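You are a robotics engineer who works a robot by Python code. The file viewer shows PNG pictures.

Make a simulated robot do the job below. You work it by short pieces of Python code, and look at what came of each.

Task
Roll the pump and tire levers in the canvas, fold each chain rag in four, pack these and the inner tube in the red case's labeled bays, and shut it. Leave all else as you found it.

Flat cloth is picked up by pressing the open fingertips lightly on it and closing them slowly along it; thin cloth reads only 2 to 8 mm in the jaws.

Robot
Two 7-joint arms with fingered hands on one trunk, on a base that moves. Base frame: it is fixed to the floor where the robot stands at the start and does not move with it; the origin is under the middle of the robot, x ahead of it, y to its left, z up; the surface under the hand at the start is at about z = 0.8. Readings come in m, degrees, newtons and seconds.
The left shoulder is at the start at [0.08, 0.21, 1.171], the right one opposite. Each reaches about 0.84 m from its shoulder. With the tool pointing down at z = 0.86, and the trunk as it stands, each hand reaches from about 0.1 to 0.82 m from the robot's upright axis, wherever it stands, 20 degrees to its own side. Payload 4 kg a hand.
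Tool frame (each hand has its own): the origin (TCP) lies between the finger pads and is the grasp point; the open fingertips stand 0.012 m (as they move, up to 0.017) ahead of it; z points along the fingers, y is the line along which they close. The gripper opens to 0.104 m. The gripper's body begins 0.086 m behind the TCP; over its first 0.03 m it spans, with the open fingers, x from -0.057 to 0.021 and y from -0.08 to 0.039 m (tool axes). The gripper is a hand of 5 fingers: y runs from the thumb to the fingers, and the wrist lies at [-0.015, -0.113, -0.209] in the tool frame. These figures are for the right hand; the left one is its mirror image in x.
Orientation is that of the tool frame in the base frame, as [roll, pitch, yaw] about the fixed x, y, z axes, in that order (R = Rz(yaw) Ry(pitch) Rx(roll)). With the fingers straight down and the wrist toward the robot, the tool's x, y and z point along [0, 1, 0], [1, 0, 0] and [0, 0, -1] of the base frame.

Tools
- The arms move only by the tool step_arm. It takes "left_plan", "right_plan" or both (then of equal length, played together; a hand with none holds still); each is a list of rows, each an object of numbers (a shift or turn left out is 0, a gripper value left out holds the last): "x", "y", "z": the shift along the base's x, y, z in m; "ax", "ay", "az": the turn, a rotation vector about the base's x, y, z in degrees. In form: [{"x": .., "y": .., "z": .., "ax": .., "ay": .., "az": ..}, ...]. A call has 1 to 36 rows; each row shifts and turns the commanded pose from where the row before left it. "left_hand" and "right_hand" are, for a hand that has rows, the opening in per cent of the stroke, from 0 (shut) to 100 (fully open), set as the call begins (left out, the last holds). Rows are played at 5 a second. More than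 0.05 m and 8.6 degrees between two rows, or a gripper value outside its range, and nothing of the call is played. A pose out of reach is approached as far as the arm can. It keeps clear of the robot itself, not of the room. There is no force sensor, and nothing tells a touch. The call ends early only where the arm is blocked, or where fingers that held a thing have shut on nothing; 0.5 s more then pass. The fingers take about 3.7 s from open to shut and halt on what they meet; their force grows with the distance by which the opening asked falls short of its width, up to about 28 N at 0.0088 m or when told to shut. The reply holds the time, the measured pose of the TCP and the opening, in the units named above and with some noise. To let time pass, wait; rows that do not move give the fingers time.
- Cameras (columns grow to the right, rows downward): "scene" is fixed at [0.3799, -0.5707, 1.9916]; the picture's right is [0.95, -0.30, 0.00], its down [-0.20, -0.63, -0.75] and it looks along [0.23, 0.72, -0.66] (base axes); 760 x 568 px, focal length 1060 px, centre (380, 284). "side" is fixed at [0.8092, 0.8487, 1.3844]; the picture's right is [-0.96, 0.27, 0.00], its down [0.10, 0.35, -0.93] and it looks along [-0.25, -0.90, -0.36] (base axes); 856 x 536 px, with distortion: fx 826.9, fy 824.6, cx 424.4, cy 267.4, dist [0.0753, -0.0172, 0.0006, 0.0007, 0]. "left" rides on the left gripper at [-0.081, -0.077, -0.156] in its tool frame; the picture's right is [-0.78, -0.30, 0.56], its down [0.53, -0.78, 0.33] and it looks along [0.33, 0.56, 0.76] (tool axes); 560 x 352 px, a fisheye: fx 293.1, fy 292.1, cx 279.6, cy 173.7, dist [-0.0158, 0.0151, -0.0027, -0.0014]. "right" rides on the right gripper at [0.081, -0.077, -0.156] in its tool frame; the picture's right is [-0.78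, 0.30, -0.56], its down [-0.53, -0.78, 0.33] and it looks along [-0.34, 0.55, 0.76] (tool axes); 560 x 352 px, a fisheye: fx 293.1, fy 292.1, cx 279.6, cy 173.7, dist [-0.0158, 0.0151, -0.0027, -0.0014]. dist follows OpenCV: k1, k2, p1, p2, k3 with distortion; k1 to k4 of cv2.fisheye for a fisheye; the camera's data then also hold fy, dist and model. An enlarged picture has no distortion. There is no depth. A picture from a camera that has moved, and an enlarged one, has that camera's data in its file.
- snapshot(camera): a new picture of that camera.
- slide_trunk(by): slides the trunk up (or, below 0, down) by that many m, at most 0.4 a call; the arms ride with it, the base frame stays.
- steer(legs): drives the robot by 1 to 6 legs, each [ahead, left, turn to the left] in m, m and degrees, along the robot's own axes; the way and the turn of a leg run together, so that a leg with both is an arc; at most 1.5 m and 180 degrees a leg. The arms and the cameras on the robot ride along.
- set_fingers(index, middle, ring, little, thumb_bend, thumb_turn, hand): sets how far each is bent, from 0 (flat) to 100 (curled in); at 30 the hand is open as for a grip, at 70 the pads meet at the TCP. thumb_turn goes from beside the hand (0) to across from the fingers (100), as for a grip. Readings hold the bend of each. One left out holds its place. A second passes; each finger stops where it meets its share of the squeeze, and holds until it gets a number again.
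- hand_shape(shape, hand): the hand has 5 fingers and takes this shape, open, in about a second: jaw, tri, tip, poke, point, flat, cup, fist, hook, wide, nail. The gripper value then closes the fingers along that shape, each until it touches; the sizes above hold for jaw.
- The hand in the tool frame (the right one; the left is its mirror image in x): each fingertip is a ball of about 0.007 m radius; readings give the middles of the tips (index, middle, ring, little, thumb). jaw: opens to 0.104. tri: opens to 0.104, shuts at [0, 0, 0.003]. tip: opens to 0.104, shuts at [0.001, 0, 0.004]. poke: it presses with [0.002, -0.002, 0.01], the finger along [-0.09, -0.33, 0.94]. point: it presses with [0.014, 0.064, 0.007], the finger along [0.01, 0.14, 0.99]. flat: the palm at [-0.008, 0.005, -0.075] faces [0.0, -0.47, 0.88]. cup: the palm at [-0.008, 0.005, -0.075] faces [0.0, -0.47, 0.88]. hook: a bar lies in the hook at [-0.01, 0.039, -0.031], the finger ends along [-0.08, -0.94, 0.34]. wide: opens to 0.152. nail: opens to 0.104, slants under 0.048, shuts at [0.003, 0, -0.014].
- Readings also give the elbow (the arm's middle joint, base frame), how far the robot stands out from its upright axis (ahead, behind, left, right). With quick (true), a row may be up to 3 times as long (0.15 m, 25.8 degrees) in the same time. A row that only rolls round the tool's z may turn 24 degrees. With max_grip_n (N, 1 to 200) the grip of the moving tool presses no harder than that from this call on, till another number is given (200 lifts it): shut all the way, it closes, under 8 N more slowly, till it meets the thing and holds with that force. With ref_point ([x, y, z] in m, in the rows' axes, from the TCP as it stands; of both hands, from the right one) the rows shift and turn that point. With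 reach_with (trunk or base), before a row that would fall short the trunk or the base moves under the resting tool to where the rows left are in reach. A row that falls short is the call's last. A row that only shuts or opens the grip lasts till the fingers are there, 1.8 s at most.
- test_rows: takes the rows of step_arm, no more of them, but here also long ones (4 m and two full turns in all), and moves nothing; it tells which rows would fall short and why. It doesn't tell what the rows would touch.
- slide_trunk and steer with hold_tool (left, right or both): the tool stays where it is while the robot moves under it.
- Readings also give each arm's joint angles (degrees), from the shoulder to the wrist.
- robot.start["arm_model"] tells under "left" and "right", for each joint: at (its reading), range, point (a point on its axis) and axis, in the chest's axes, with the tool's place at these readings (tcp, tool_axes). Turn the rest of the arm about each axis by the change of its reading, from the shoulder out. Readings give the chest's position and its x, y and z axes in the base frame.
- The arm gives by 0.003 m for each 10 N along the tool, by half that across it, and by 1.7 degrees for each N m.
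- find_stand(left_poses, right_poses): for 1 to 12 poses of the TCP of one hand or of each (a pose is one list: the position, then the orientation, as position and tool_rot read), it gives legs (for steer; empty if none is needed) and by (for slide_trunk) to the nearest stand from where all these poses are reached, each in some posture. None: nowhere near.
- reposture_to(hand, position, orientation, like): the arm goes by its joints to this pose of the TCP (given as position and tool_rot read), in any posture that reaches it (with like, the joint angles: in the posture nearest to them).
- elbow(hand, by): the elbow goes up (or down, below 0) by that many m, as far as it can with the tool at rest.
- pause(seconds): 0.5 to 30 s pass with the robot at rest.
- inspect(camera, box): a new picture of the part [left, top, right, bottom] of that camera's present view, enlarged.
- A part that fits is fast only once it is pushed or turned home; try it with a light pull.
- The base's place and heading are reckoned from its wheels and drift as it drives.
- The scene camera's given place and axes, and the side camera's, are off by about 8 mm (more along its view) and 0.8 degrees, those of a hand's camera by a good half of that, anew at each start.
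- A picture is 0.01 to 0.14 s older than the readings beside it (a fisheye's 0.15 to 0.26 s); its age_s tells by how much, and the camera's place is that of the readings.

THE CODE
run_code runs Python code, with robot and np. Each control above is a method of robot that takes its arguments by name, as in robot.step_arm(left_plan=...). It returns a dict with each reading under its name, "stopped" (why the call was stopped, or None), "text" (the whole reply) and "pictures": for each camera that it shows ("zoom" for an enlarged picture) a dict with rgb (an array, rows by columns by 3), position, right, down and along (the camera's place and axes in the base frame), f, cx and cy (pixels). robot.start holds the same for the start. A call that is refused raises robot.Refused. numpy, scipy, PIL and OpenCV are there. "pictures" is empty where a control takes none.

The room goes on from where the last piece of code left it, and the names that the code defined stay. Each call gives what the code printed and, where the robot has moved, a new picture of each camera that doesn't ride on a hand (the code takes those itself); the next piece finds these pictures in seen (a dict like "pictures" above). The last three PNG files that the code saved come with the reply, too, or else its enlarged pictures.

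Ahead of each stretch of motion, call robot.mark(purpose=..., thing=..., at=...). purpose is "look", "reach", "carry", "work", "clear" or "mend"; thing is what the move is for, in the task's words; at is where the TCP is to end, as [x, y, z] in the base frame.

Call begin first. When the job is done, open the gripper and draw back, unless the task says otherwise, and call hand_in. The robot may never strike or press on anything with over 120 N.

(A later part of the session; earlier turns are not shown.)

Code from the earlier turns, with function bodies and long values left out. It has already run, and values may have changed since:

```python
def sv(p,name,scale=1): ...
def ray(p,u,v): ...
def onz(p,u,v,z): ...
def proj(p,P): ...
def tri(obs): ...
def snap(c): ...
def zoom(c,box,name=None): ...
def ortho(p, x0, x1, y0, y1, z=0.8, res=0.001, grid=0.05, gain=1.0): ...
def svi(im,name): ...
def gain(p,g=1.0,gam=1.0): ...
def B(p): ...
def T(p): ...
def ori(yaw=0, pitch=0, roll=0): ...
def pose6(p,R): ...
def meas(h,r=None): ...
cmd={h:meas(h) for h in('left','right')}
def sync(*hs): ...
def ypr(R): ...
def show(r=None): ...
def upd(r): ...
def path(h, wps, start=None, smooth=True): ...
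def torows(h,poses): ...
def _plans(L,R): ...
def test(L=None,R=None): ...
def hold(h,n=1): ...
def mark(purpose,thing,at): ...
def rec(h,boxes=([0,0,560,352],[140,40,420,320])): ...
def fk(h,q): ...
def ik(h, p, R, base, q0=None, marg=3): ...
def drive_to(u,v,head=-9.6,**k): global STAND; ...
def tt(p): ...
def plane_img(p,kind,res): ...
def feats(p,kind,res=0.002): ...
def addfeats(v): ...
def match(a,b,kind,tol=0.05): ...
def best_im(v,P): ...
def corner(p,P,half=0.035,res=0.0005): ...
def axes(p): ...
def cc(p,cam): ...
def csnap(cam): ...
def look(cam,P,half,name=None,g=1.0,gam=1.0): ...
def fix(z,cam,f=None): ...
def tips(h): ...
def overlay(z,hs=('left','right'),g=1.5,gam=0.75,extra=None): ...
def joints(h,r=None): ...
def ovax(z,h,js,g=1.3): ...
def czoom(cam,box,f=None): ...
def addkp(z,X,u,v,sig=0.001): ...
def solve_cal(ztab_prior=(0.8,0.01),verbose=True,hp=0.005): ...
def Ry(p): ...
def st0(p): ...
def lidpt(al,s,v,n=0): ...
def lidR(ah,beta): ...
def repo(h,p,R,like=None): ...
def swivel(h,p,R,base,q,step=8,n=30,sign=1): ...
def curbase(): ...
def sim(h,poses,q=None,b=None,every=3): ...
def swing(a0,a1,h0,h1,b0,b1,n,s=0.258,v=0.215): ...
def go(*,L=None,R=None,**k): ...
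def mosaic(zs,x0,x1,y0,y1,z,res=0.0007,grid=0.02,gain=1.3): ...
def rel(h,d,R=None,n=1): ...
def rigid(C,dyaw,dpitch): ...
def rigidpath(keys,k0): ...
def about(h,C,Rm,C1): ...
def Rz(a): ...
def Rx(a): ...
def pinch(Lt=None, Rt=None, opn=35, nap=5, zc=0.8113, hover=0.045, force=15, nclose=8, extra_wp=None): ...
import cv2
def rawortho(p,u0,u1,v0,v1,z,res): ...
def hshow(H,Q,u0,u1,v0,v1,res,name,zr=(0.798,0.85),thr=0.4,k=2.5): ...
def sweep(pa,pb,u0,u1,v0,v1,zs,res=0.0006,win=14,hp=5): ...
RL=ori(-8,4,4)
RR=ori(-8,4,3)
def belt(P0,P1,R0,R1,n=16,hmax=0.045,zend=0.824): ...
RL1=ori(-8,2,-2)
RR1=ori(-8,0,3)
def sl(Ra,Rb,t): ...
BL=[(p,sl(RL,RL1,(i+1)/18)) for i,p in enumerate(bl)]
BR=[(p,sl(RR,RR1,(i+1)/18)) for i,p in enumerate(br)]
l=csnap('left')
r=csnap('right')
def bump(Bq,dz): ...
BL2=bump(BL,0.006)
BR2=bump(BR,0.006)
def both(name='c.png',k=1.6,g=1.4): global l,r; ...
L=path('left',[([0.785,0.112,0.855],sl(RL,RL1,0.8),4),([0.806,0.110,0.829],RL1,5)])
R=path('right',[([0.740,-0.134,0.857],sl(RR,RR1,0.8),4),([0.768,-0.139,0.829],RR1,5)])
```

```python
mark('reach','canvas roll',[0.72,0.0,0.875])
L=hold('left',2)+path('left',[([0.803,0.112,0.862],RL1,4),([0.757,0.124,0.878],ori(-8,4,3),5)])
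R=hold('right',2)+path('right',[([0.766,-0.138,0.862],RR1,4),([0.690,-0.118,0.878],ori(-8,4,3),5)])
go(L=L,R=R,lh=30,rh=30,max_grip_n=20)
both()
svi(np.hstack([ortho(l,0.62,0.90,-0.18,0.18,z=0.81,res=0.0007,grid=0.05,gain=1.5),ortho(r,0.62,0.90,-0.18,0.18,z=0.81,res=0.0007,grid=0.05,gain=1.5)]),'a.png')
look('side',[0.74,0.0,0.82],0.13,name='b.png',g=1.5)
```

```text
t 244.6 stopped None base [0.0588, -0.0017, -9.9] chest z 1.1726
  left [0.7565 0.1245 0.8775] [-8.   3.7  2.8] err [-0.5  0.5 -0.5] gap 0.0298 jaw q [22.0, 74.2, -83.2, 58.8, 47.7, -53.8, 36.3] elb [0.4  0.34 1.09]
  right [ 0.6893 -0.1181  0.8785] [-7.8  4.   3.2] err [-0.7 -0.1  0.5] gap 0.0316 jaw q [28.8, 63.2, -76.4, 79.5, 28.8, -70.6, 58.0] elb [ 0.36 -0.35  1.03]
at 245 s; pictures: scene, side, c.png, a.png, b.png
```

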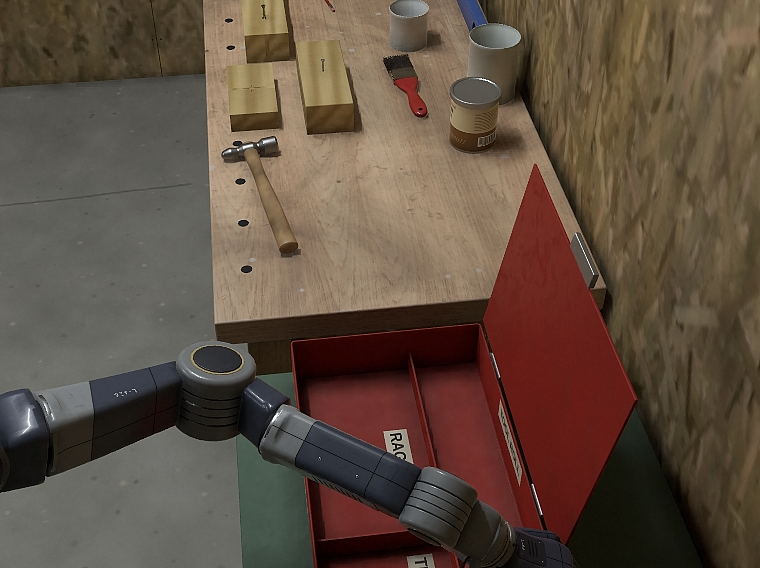

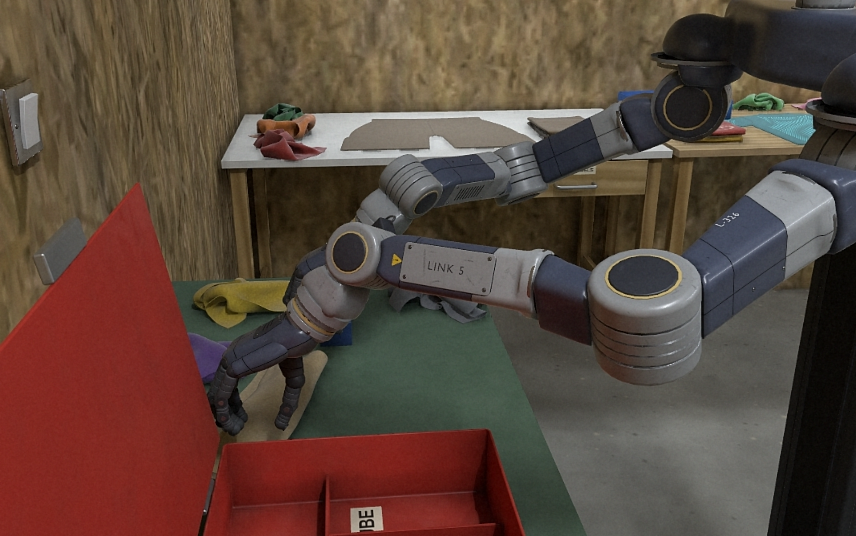

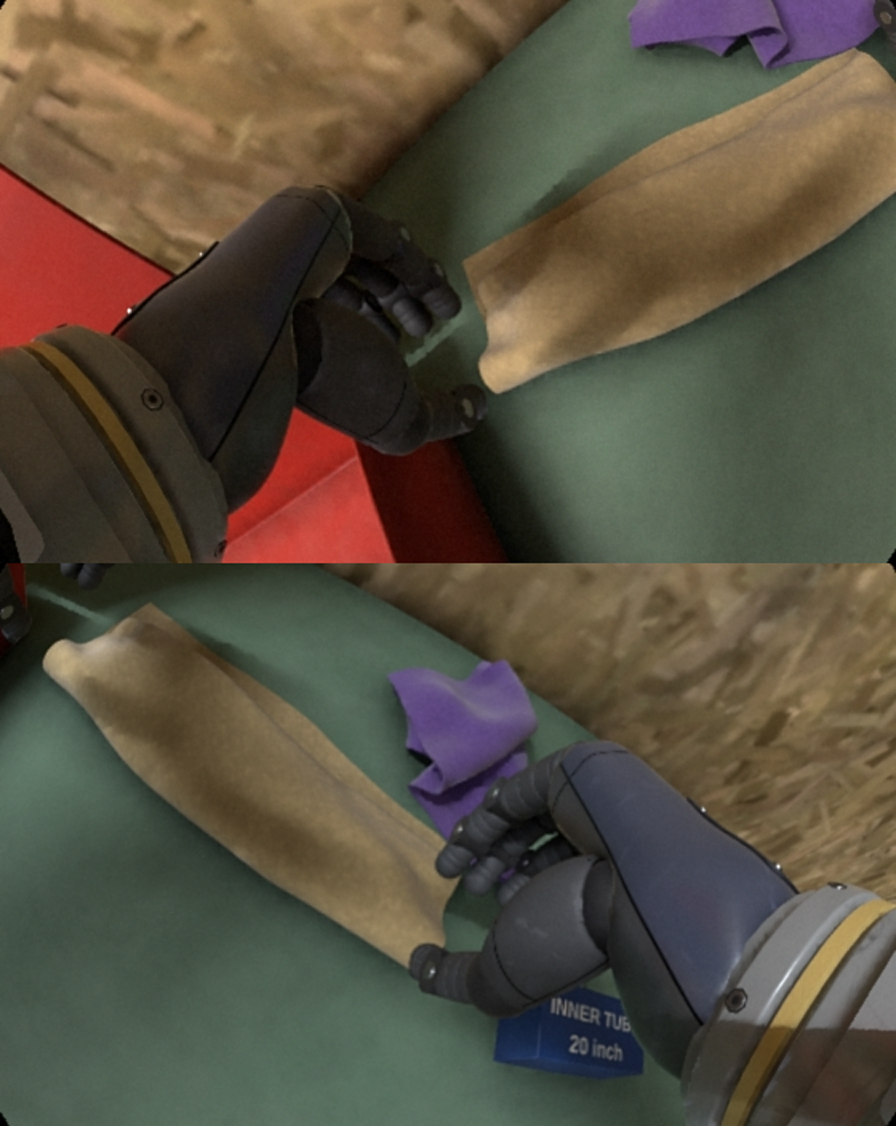

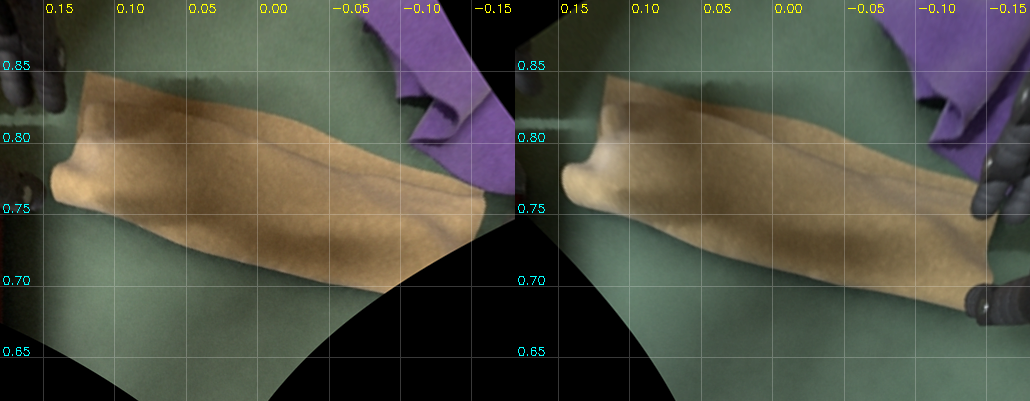

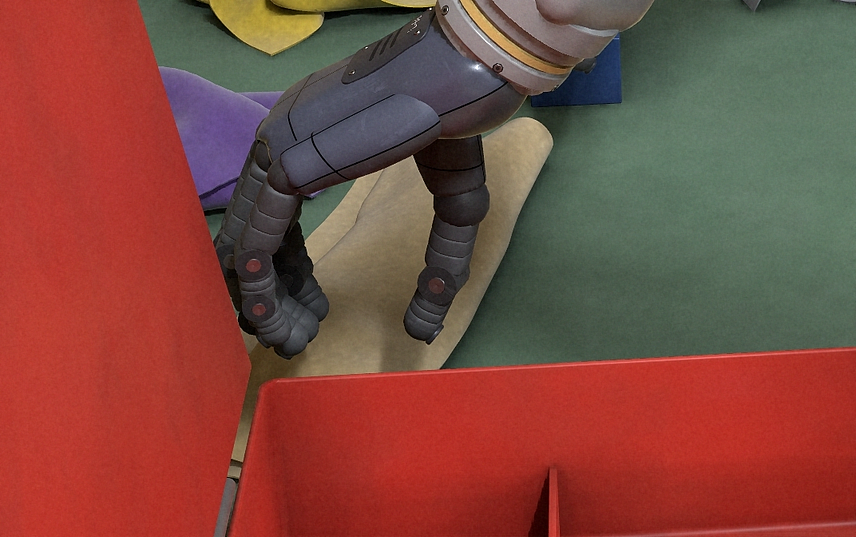

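```python
zl=look('left',[0.78,0.07,0.815],0.085); zr=look('right',[0.78,0.07,0.815],0.085)
zl2=look('left',[0.74,-0.07,0.815],0.085); zr2=look('right',[0.74,-0.07,0.815],0.085)
zs=np.arange(0.798,0.846,0.001)
H1,Q1=sweep(zl,zr,0.66,0.87,0.0,0.17,zs)
H2,Q2=sweep(zl2,zr2,0.66,0.87,-0.17,0.0,zs)
hshow(np.hstack([H1,H2]),np.hstack([Q1,Q2]),0.66,0.87,-0.17,0.17,0.0006,'a.png',zr=(0.8,0.84),thr=0.3,k=1.8)
svi(np.clip(np.hstack([zl['rgb'],zr['rgb']])*1.4,0,255).astype(np.uint8),'b.png')
svi(np.clip(np.hstack([zl2['rgb'],zr2['rgb']])*1.4,0,255).astype(np.uint8),'c.png')
```

```text
at 245 s; pictures: a.png, b.png, c.png
```

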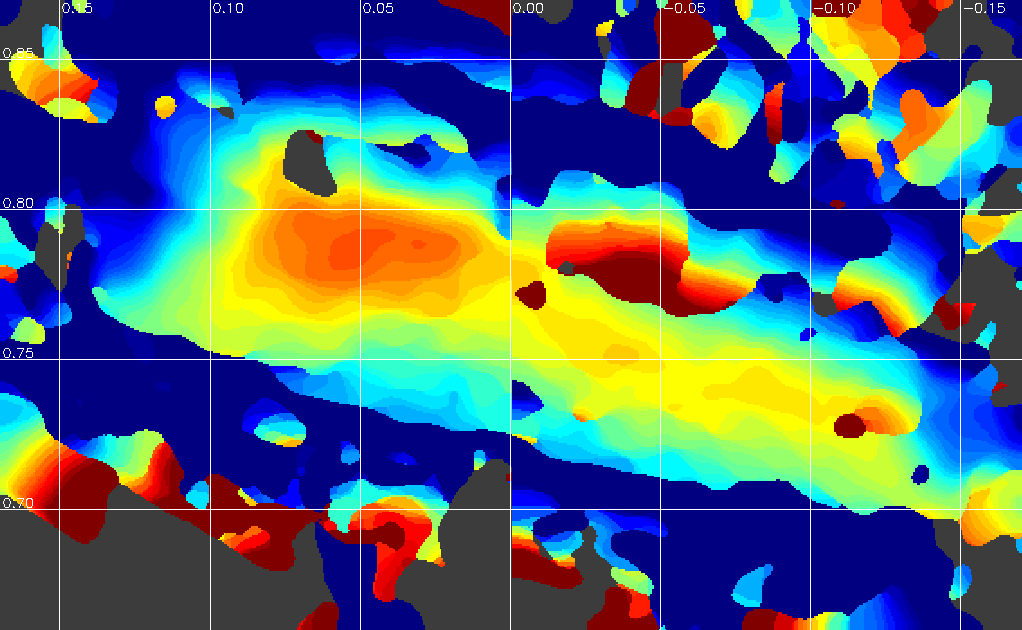

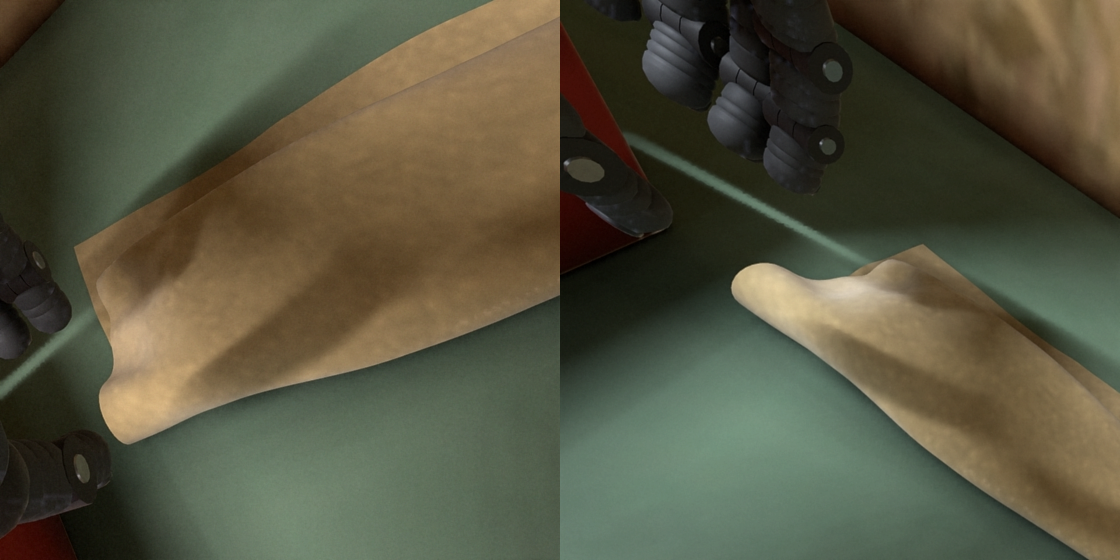

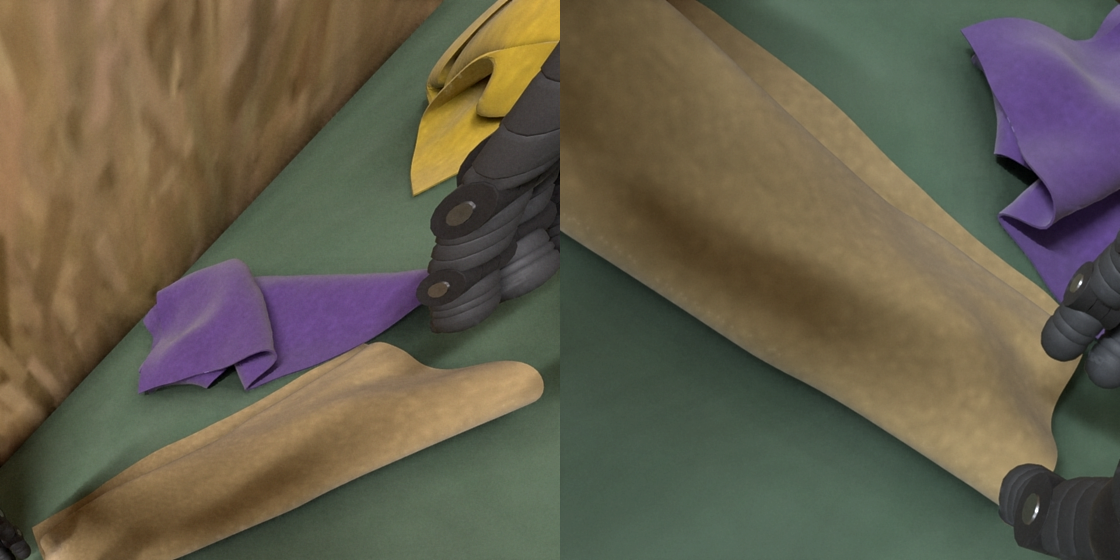

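```python
zb=look('right',[0.66,-0.23,0.81],0.07,name='a.png',g=1.5)
zb2=look('side',[0.66,-0.23,0.82],0.06,name='b.png',g=1.5)
svi(ortho(zb,0.58,0.76,-0.34,-0.14,z=0.8003,res=0.0004,grid=0.02,gain=1.6),'c.png')
```

```text
at 245 s; pictures: a.png, b.png, c.png
```

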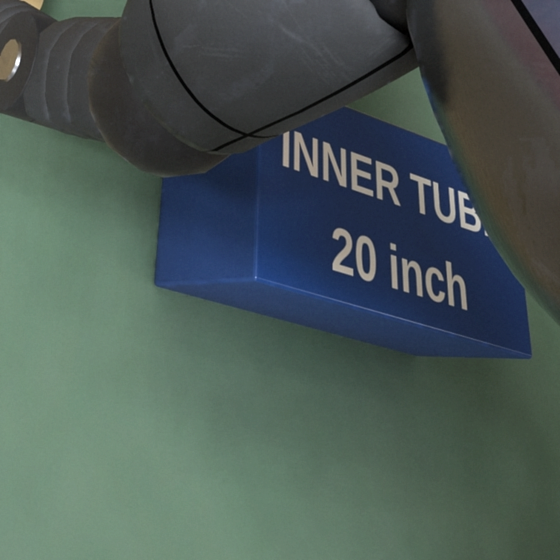

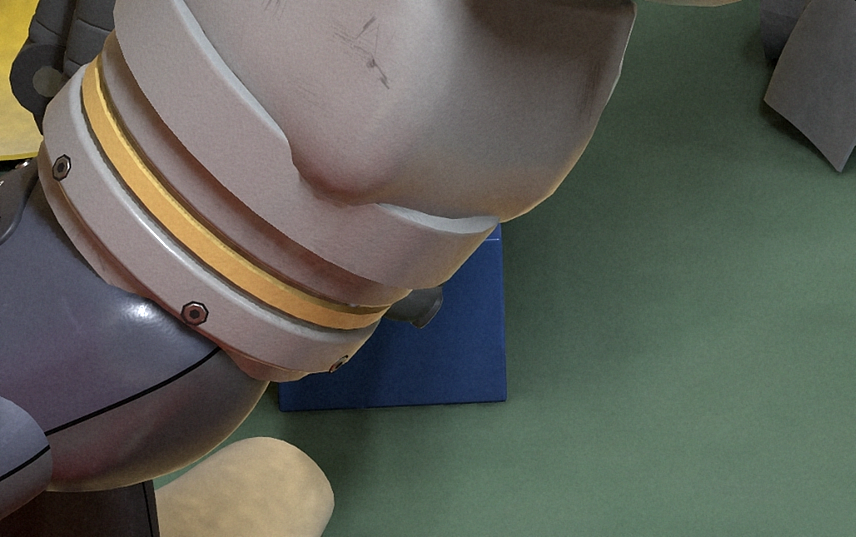

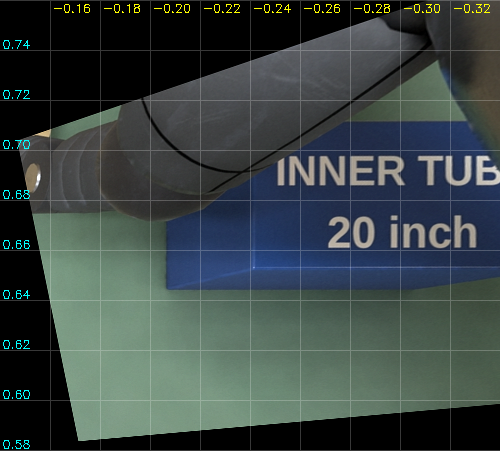

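```python
RL=ori(-8,4,3); RR=ori(-6,4,2)
PL=np.array([0.762,0.118,0.8128]); PR=np.array([0.692,-0.138,0.8125])
mark('reach','canvas roll',(PL+PR)/2)
L=path('left',[(PL+[0,0,0.03],RL,3),(PL,RL,4)])
R=path('right',[(PR+[0,0,0.03],RR,3),(PR,RR,4)])
go(L=L,R=R,lh=30,rh=30)
a=look('left',[0.762,0.118,0.82],0.06,g=1.5); b=look('right',[0.692,-0.138,0.82],0.06,g=1.5)
def pair(a,b,name,g=1.5): svi(np.clip(np.hstack([a['rgb'],b['rgb']])*g,0,255).astype(np.uint8),name)
pair(a,b,'a.png')
```

```text
t 247.7 stopped None base [0.0588, -0.0017, -9.9] chest z 1.1733
  left [0.7615 0.1184 0.8144] [-8.   3.7  2.8] err [-0.5  0.4  1.6] gap 0.0307 jaw q [18.2, 68.7, -85.4, 50.6, 44.5, -45.8, 37.0] elb [0.4  0.32 1.06]
  right [ 0.6918 -0.1384  0.8136] [-5.7  3.8  2.2] err [-0.2 -0.4  1.1] gap 0.0316 jaw q [31.4, 57.5, -80.5, 73.8, 25.4, -60.4, 54.8] elb [ 0.34 -0.35  1.01]
at 248 s; pictures: scene, side, a.png
```

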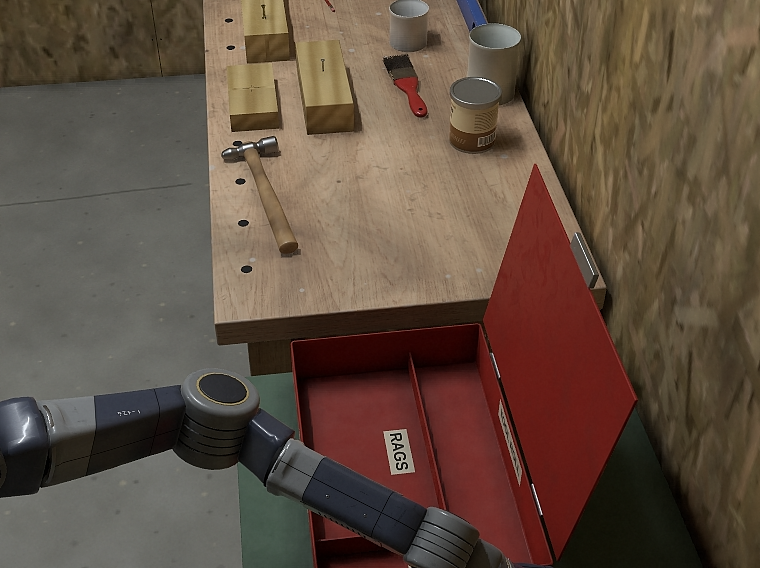

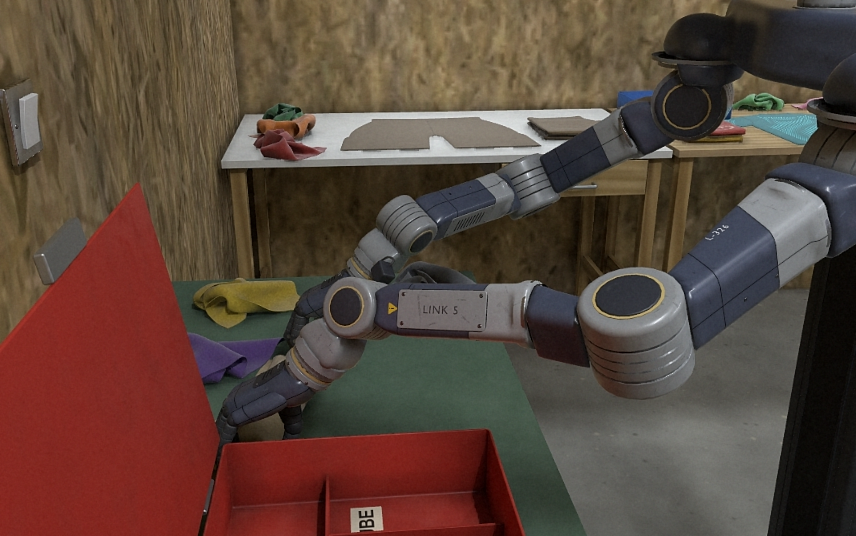

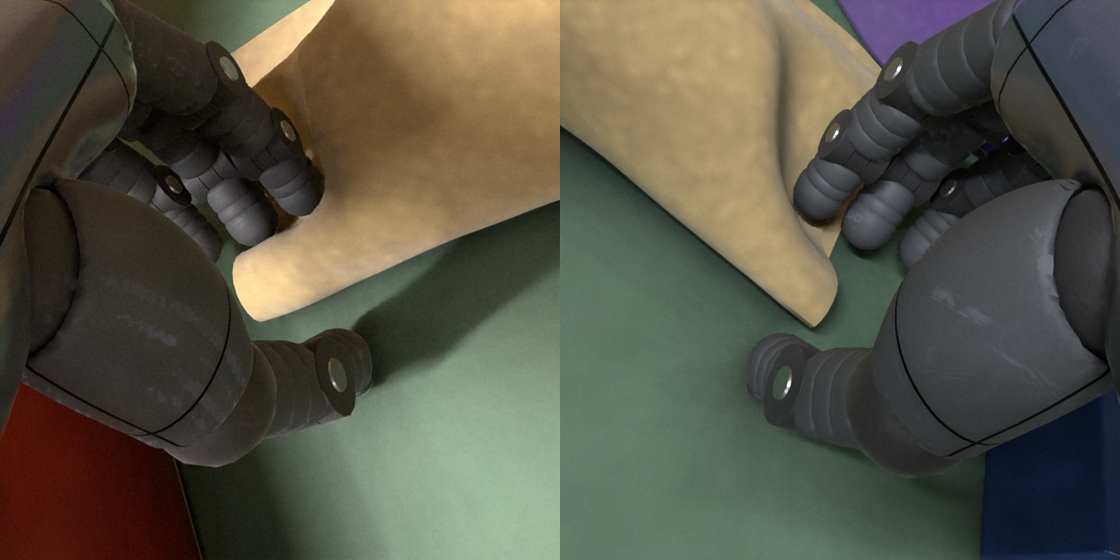

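```python
go(L=hold('left',9),R=rel('right',[0,0.003,0],None,2)+hold('right',0) if False else hold('right',9),lh=0,rh=0,max_grip_n=7.5)
mark('work','canvas roll',[0.665,-0.01,0.822])
L=path('left',[([0.752,0.119,0.822],RL,3),([0.725,0.121,0.823],RL,3)])
R=path('right',[([0.688,-0.137,0.822],RR,3),([0.676,-0.137,0.823],RR,3)])
go(L=L,R=R,lh=0,rh=0,max_grip_n=15)
a=look('left',[0.735,0.11,0.82],0.07,g=1.5); b=look('right',[0.686,-0.128,0.82],0.07,g=1.5)
pair(a,b,'a.png'); both('b.png',k=1.3)
```

```text
t 251.2 stopped None base [0.0588, -0.0017, -9.9] chest z 1.1732
  left [0.7617 0.1185 0.814 ] [-8.   3.8  2.8] err [-0.3  0.5  1.2] gap 0.0 jaw q [18.2, 68.7, -85.4, 50.7, 44.4, -45.8, 37.1] elb [0.4  0.32 1.06]
  right [ 0.6922 -0.1385  0.8131] [-5.7  3.9  2.2] err [ 0.2 -0.5  0.6] gap 0.0 jaw q [31.4, 57.4, -80.6, 73.8, 25.2, -60.3, 54.9] elb [ 0.34 -0.35  1.01]
t 253.1 stopped None base [0.0588, -0.0017, -9.9] chest z 1.1722
  left [0.7247 0.1215 0.8231] [-7.9  3.8  2.9] err [-0.3  0.5  0.1] gap 0.0 jaw q [25.3, 68.2, -88.2, 64.6, 39.8, -51.1, 43.8] elb [0.38 0.35 1.06]
  right [ 0.6762 -0.1368  0.8226] [-5.8  3.9  2.2] err [ 0.2  0.2 -0.4] gap 0.0 jaw q [33.7, 56.7, -80.9, 79.2, 24.3, -63.8, 55.7] elb [ 0.33 -0.36  1.  ]
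at 254 s; pictures: scene, side, a.png, b.png
```

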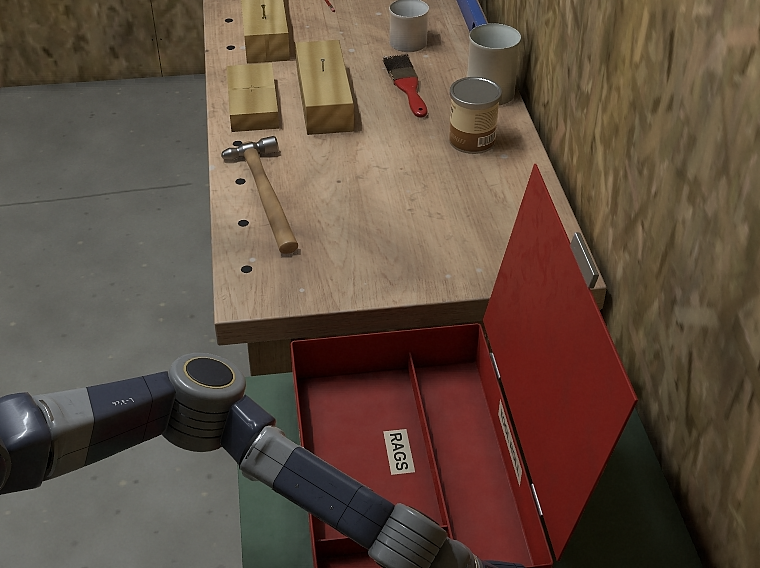

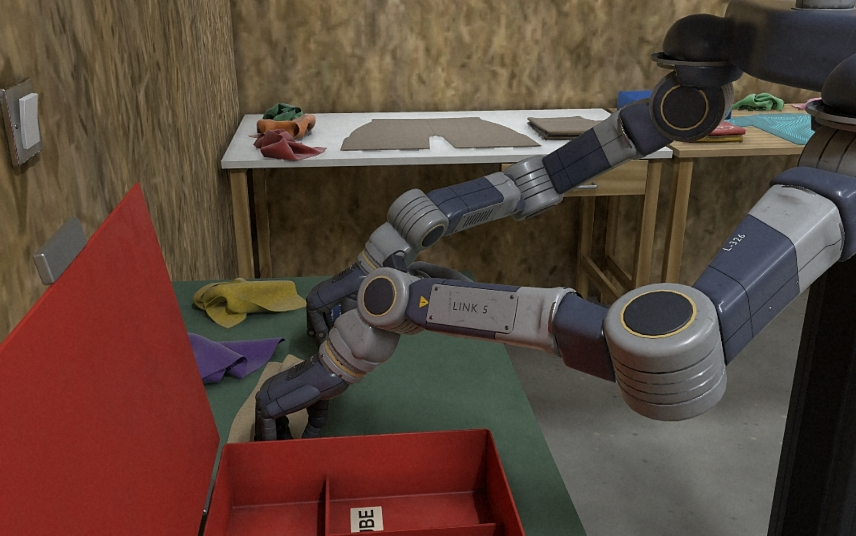

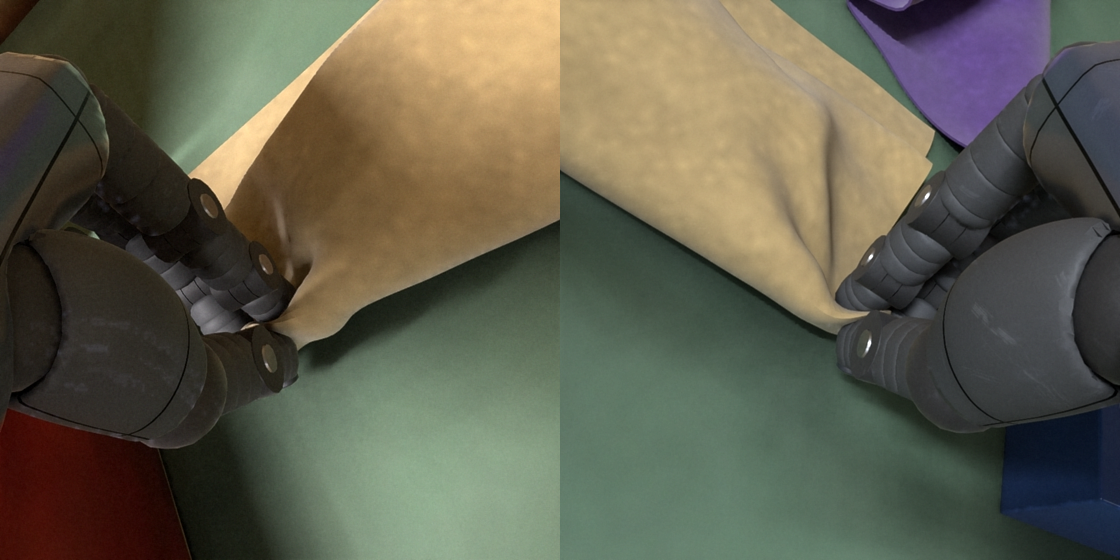

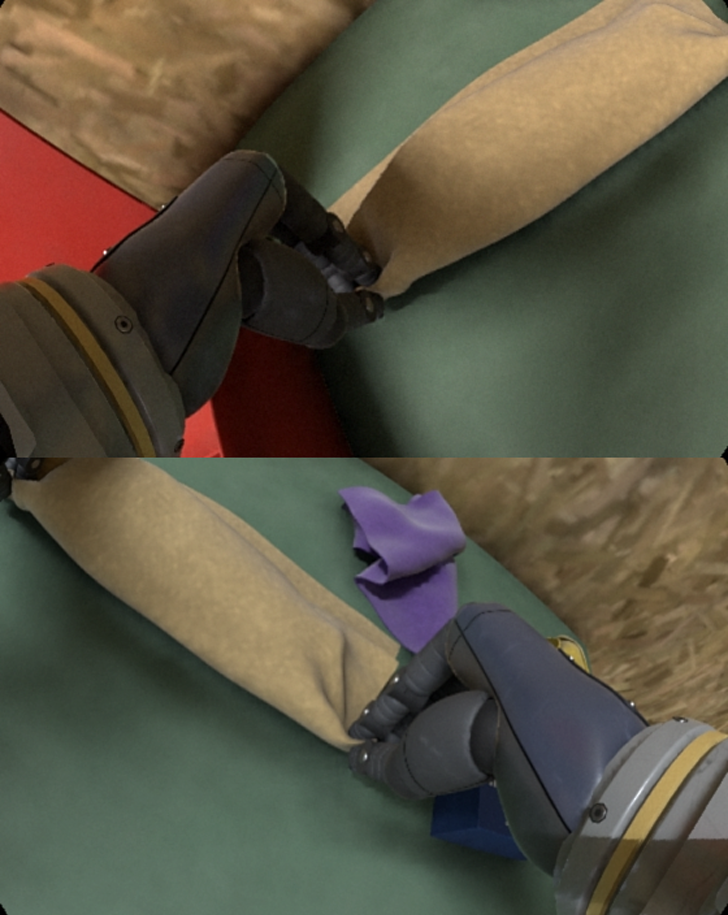

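```python
SL=np.array([0.672,0.123,0.823]); SR=np.array([0.648,-0.139,0.823])
EL=np.array([0.803,0.120,0.831]); ER=np.array([0.778,-0.142,0.831])
RL1=ori(-6,2,-1); RR1=ori(-6,1,2)
L=path('left',[(SL,RL,5)]); R=path('right',[(SR,RR,5)])
bl=belt(SL,EL,RL,RL,n=16,hmax=0.031,zend=0.831); br=belt(SR,ER,RR,RR,n=16,hmax=0.033,zend=0.831)
BL=[(p,sl(RL,RL1,(i+1)/16)) for i,p in enumerate(bl)]
BR=[(p,sl(RR,RR1,(i+1)/16)) for i,p in enumerate(br)]
mark('work','canvas roll',(EL+ER)/2)
go(L=L+BL[:10],R=R+BR[:10])
both()
svi(np.hstack([ortho(l,0.60,0.88,-0.18,0.18,z=0.81,res=0.0007,grid=0.05,gain=1.5),ortho(r,0.60,0.88,-0.18,0.18,z=0.81,res=0.0007,grid=0.05,gain=1.5)]),'a.png')
look('side',[0.72,0.0,0.82],0.13,name='b.png',g=1.5)
```

```text
t 258.4 stopped None base [0.0588, -0.0017, -9.9] chest z 1.1728
  left [0.7645 0.1218 0.8549] [-7.   2.6  0.4] err [ 0.7  0.9 -1.3] gap 0.0 jaw q [19.7, 72.4, -82.6, 53.1, 49.7, -50.7, 34.7] elb [0.4  0.33 1.08]
  right [ 0.7393 -0.1416  0.8577] [-5.7  2.3  2.1] err [ 0.2 -0.5 -0.3] gap 0.0 jaw q [24.5, 65.7, -74.3, 63.0, 35.1, -61.4, 47.4] elb [ 0.38 -0.34  1.04]
at 259 s; pictures: scene, side, c.png, a.png, b.png
```

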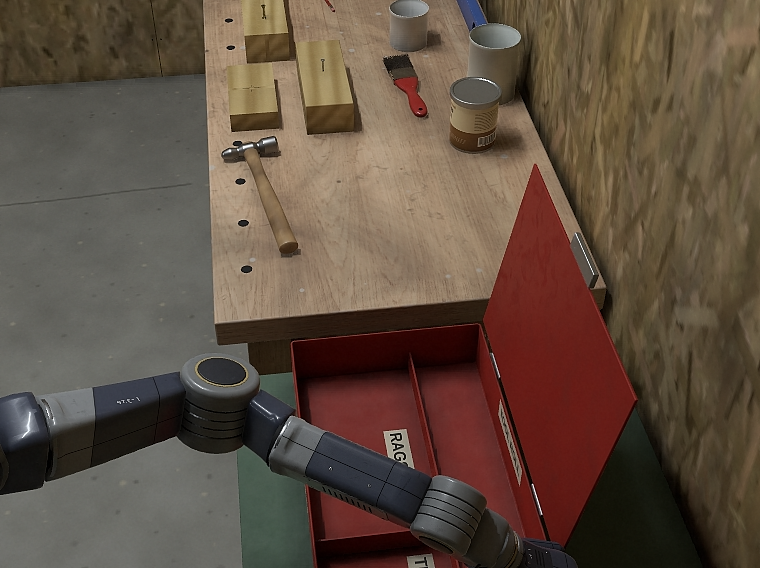

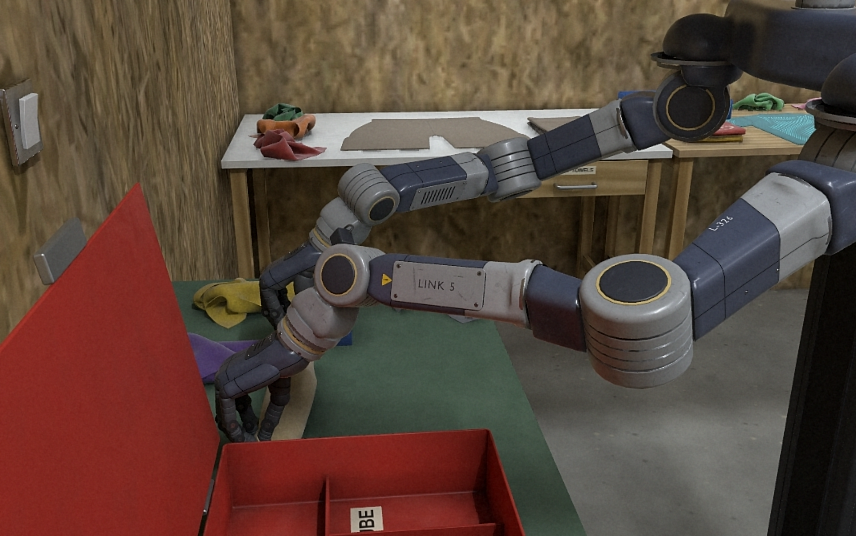

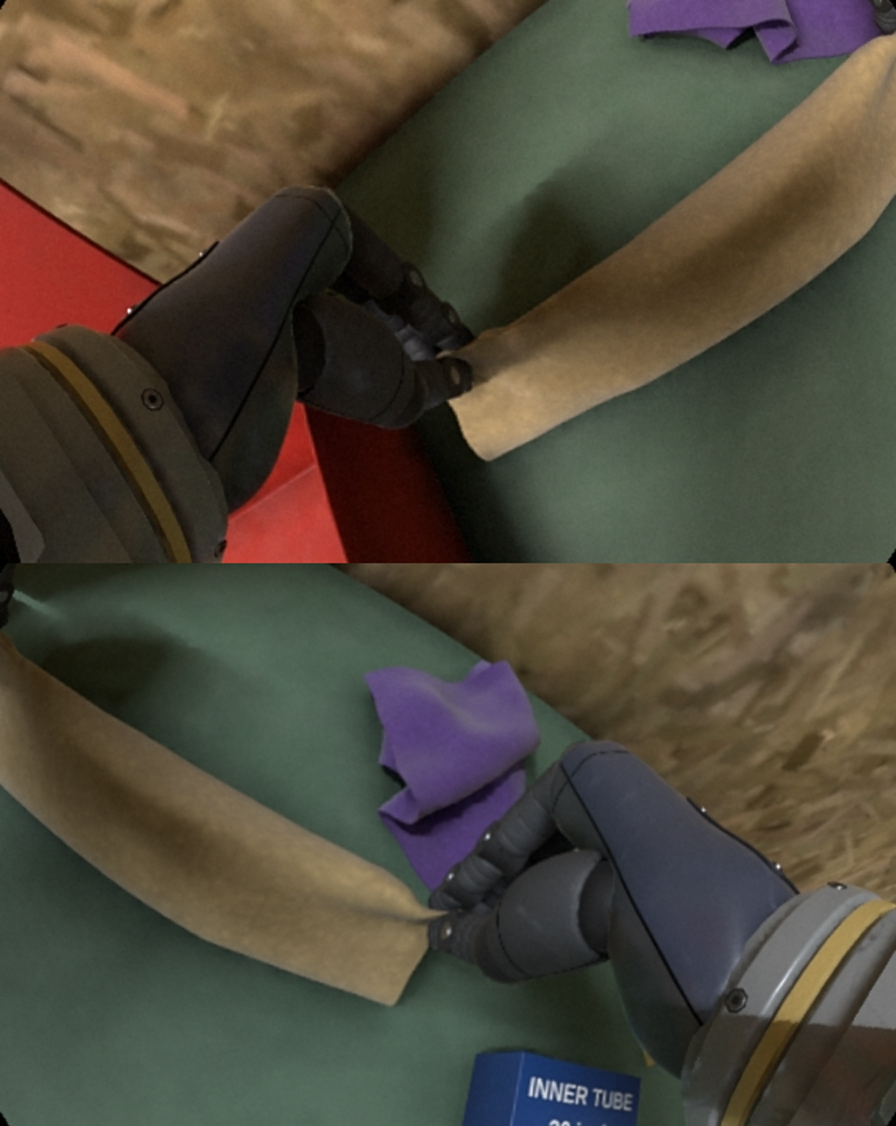

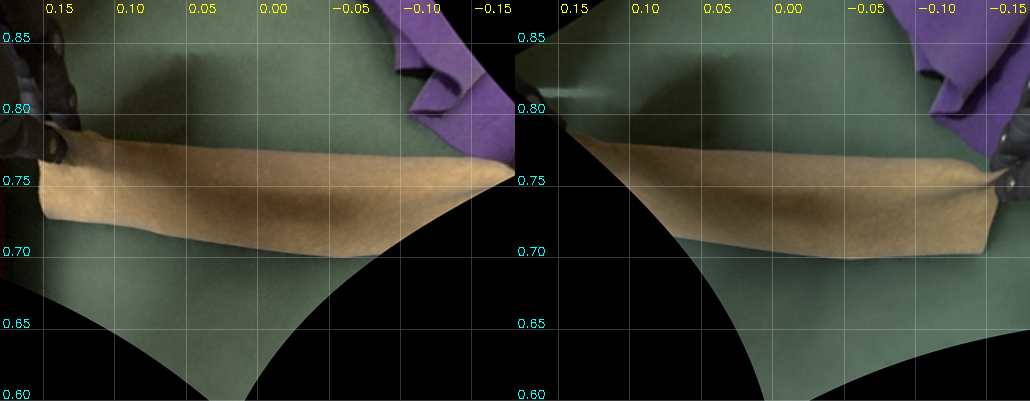

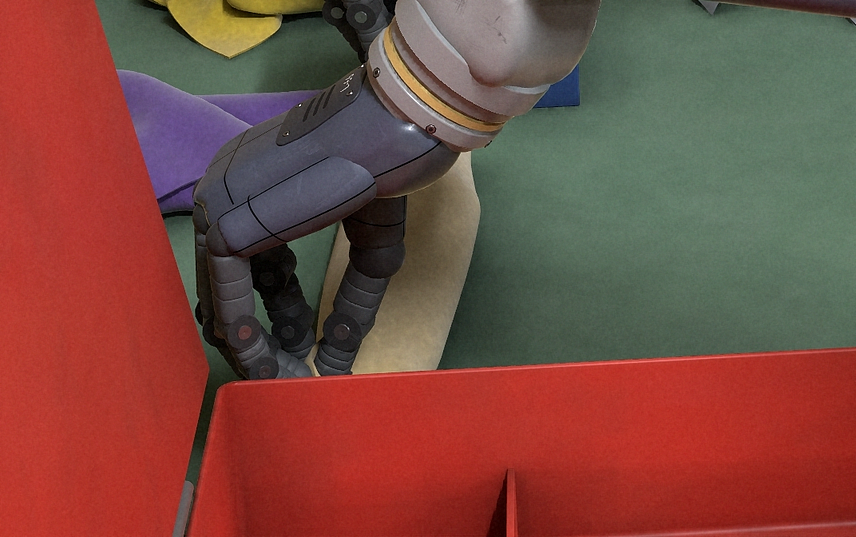

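```python
L=path('left',[([0.797,0.120,0.831],RL1,5)]); R=path('right',[([0.772,-0.142,0.831],RR1,5)])
go(L=L,R=R)
mark('clear','canvas roll',[0.72,0.0,0.92])
L=hold('left',2)+path('left',[([0.795,0.121,0.865],RL1,4),([0.74,0.115,0.92],ori(-6,5,0),5)])
R=hold('right',2)+path('right',[([0.770,-0.141,0.865],RR1,4),([0.72,-0.17,0.93],ori(-6,5,2),5)])
go(L=L,R=R,lh=30,rh=30,max_grip_n=20)
both()
svi(np.hstack([ortho(l,0.60,0.88,-0.18,0.18,z=0.81,res=0.0007,grid=0.05,gain=1.5),ortho(r,0.60,0.88,-0.18,0.18,z=0.81,res=0.0007,grid=0.05,gain=1.5)]),'a.png')
look('side',[0.72,0.0,0.82],0.13,name='b.png',g=1.5)
```

```text
t 260.0 stopped None base [0.0588, -0.0017, -9.9] chest z 1.1728
  left [0.7976 0.1206 0.83  ] [-6.   2.  -0.7] err [ 0.6  0.6 -1. ] gap 0.0 jaw q [11.7, 71.7, -79.1, 36.1, 54.9, -44.7, 26.1] elb [0.41 0.29 1.08]
  right [ 0.7723 -0.1429  0.8312] [-5.8  0.9  2.2] err [ 0.3 -0.9  0.2] gap 0.0 jaw q [17.6, 66.6, -72.0, 47.7, 38.6, -54.6, 41.3] elb [ 0.39 -0.31  1.05]
t 263.6 stopped None base [0.0588, -0.0017, -9.9] chest z 1.1734
  left [0.74   0.1156 0.919 ] [-5.9  4.9  0.2] err [-0.   0.6 -1. ] gap 0.0325 jaw q [24.7, 76.7, -81.5, 66.9, 47.6, -59.1, 42.1] elb [0.39 0.35 1.1 ]
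  right [ 0.7198 -0.1715  0.9296] [-5.9  5.1  2. ] err [-0.2 -1.5 -0.4] gap 0.0322 jaw q [32.6, 70.0, -72.8, 75.6, 37.6, -68.8, 46.9] elb [ 0.36 -0.37  1.06]
at 264 s; pictures: scene, side, c.png, a.png, b.png
```

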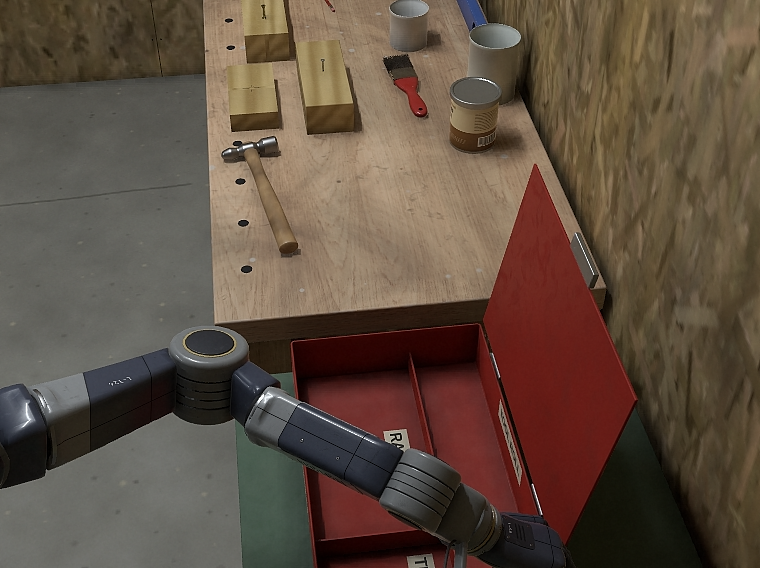

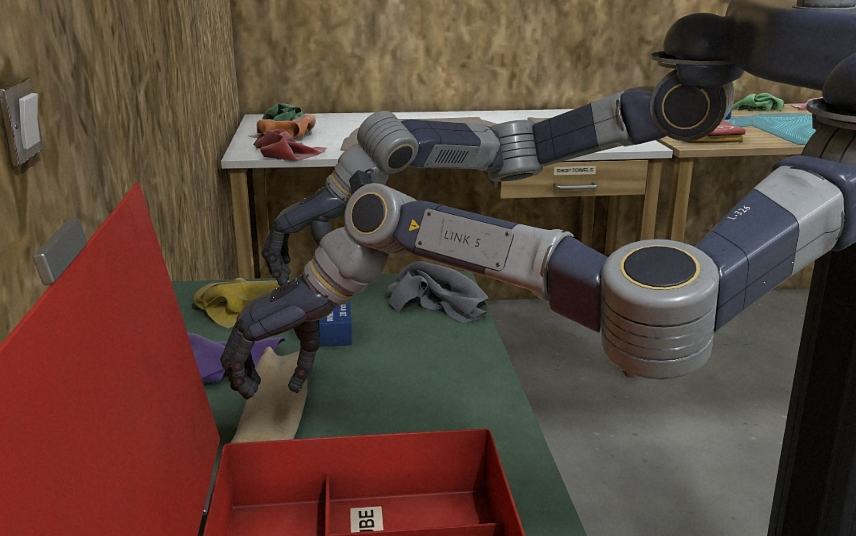

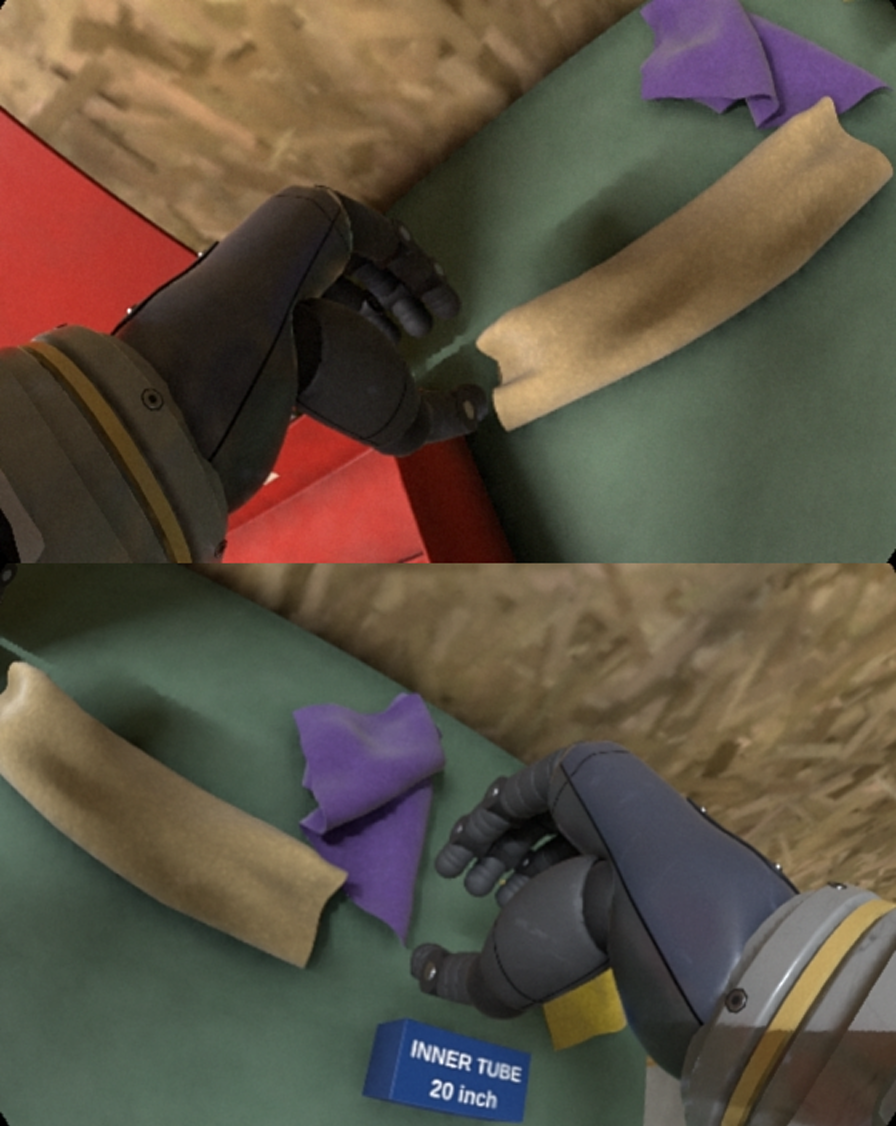

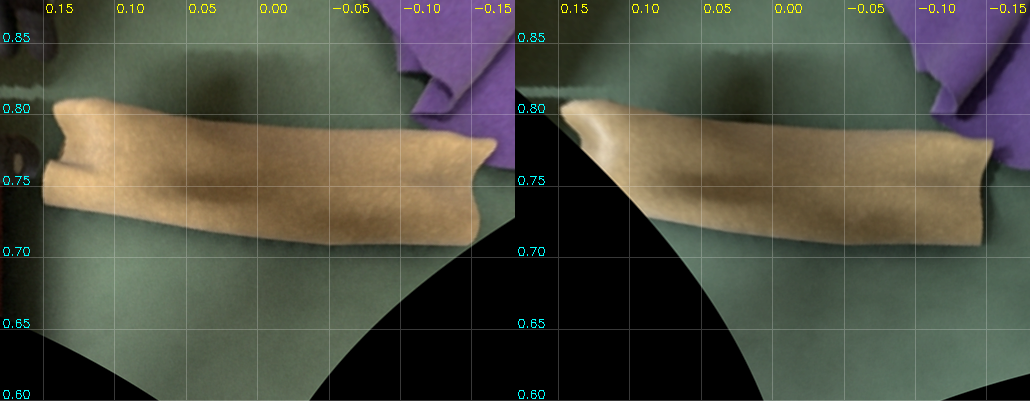

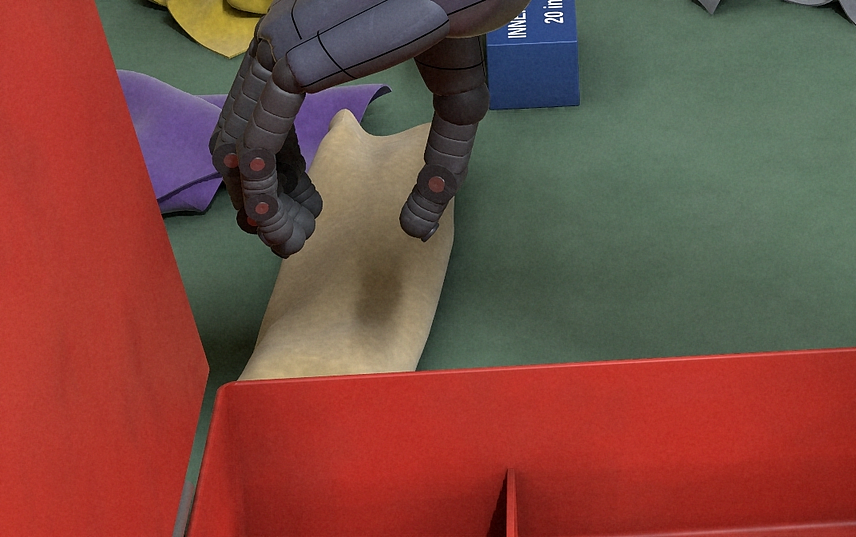

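```python
p_l=look('left',[0.86,-0.14,0.81],0.09,g=1.5); p_r=look('right',[0.86,-0.14,0.81],0.11,g=1.5)
pair(p_l,p_r,'a.png')
g_s=look('side',[0.48,-0.39,0.82],0.09,name='b.png',g=1.8)
y_s=look('side',[0.81,-0.40,0.82],0.10,name='c.png',g=1.6)
```

```text
at 264 s; pictures: a.png, b.png, c.png
```

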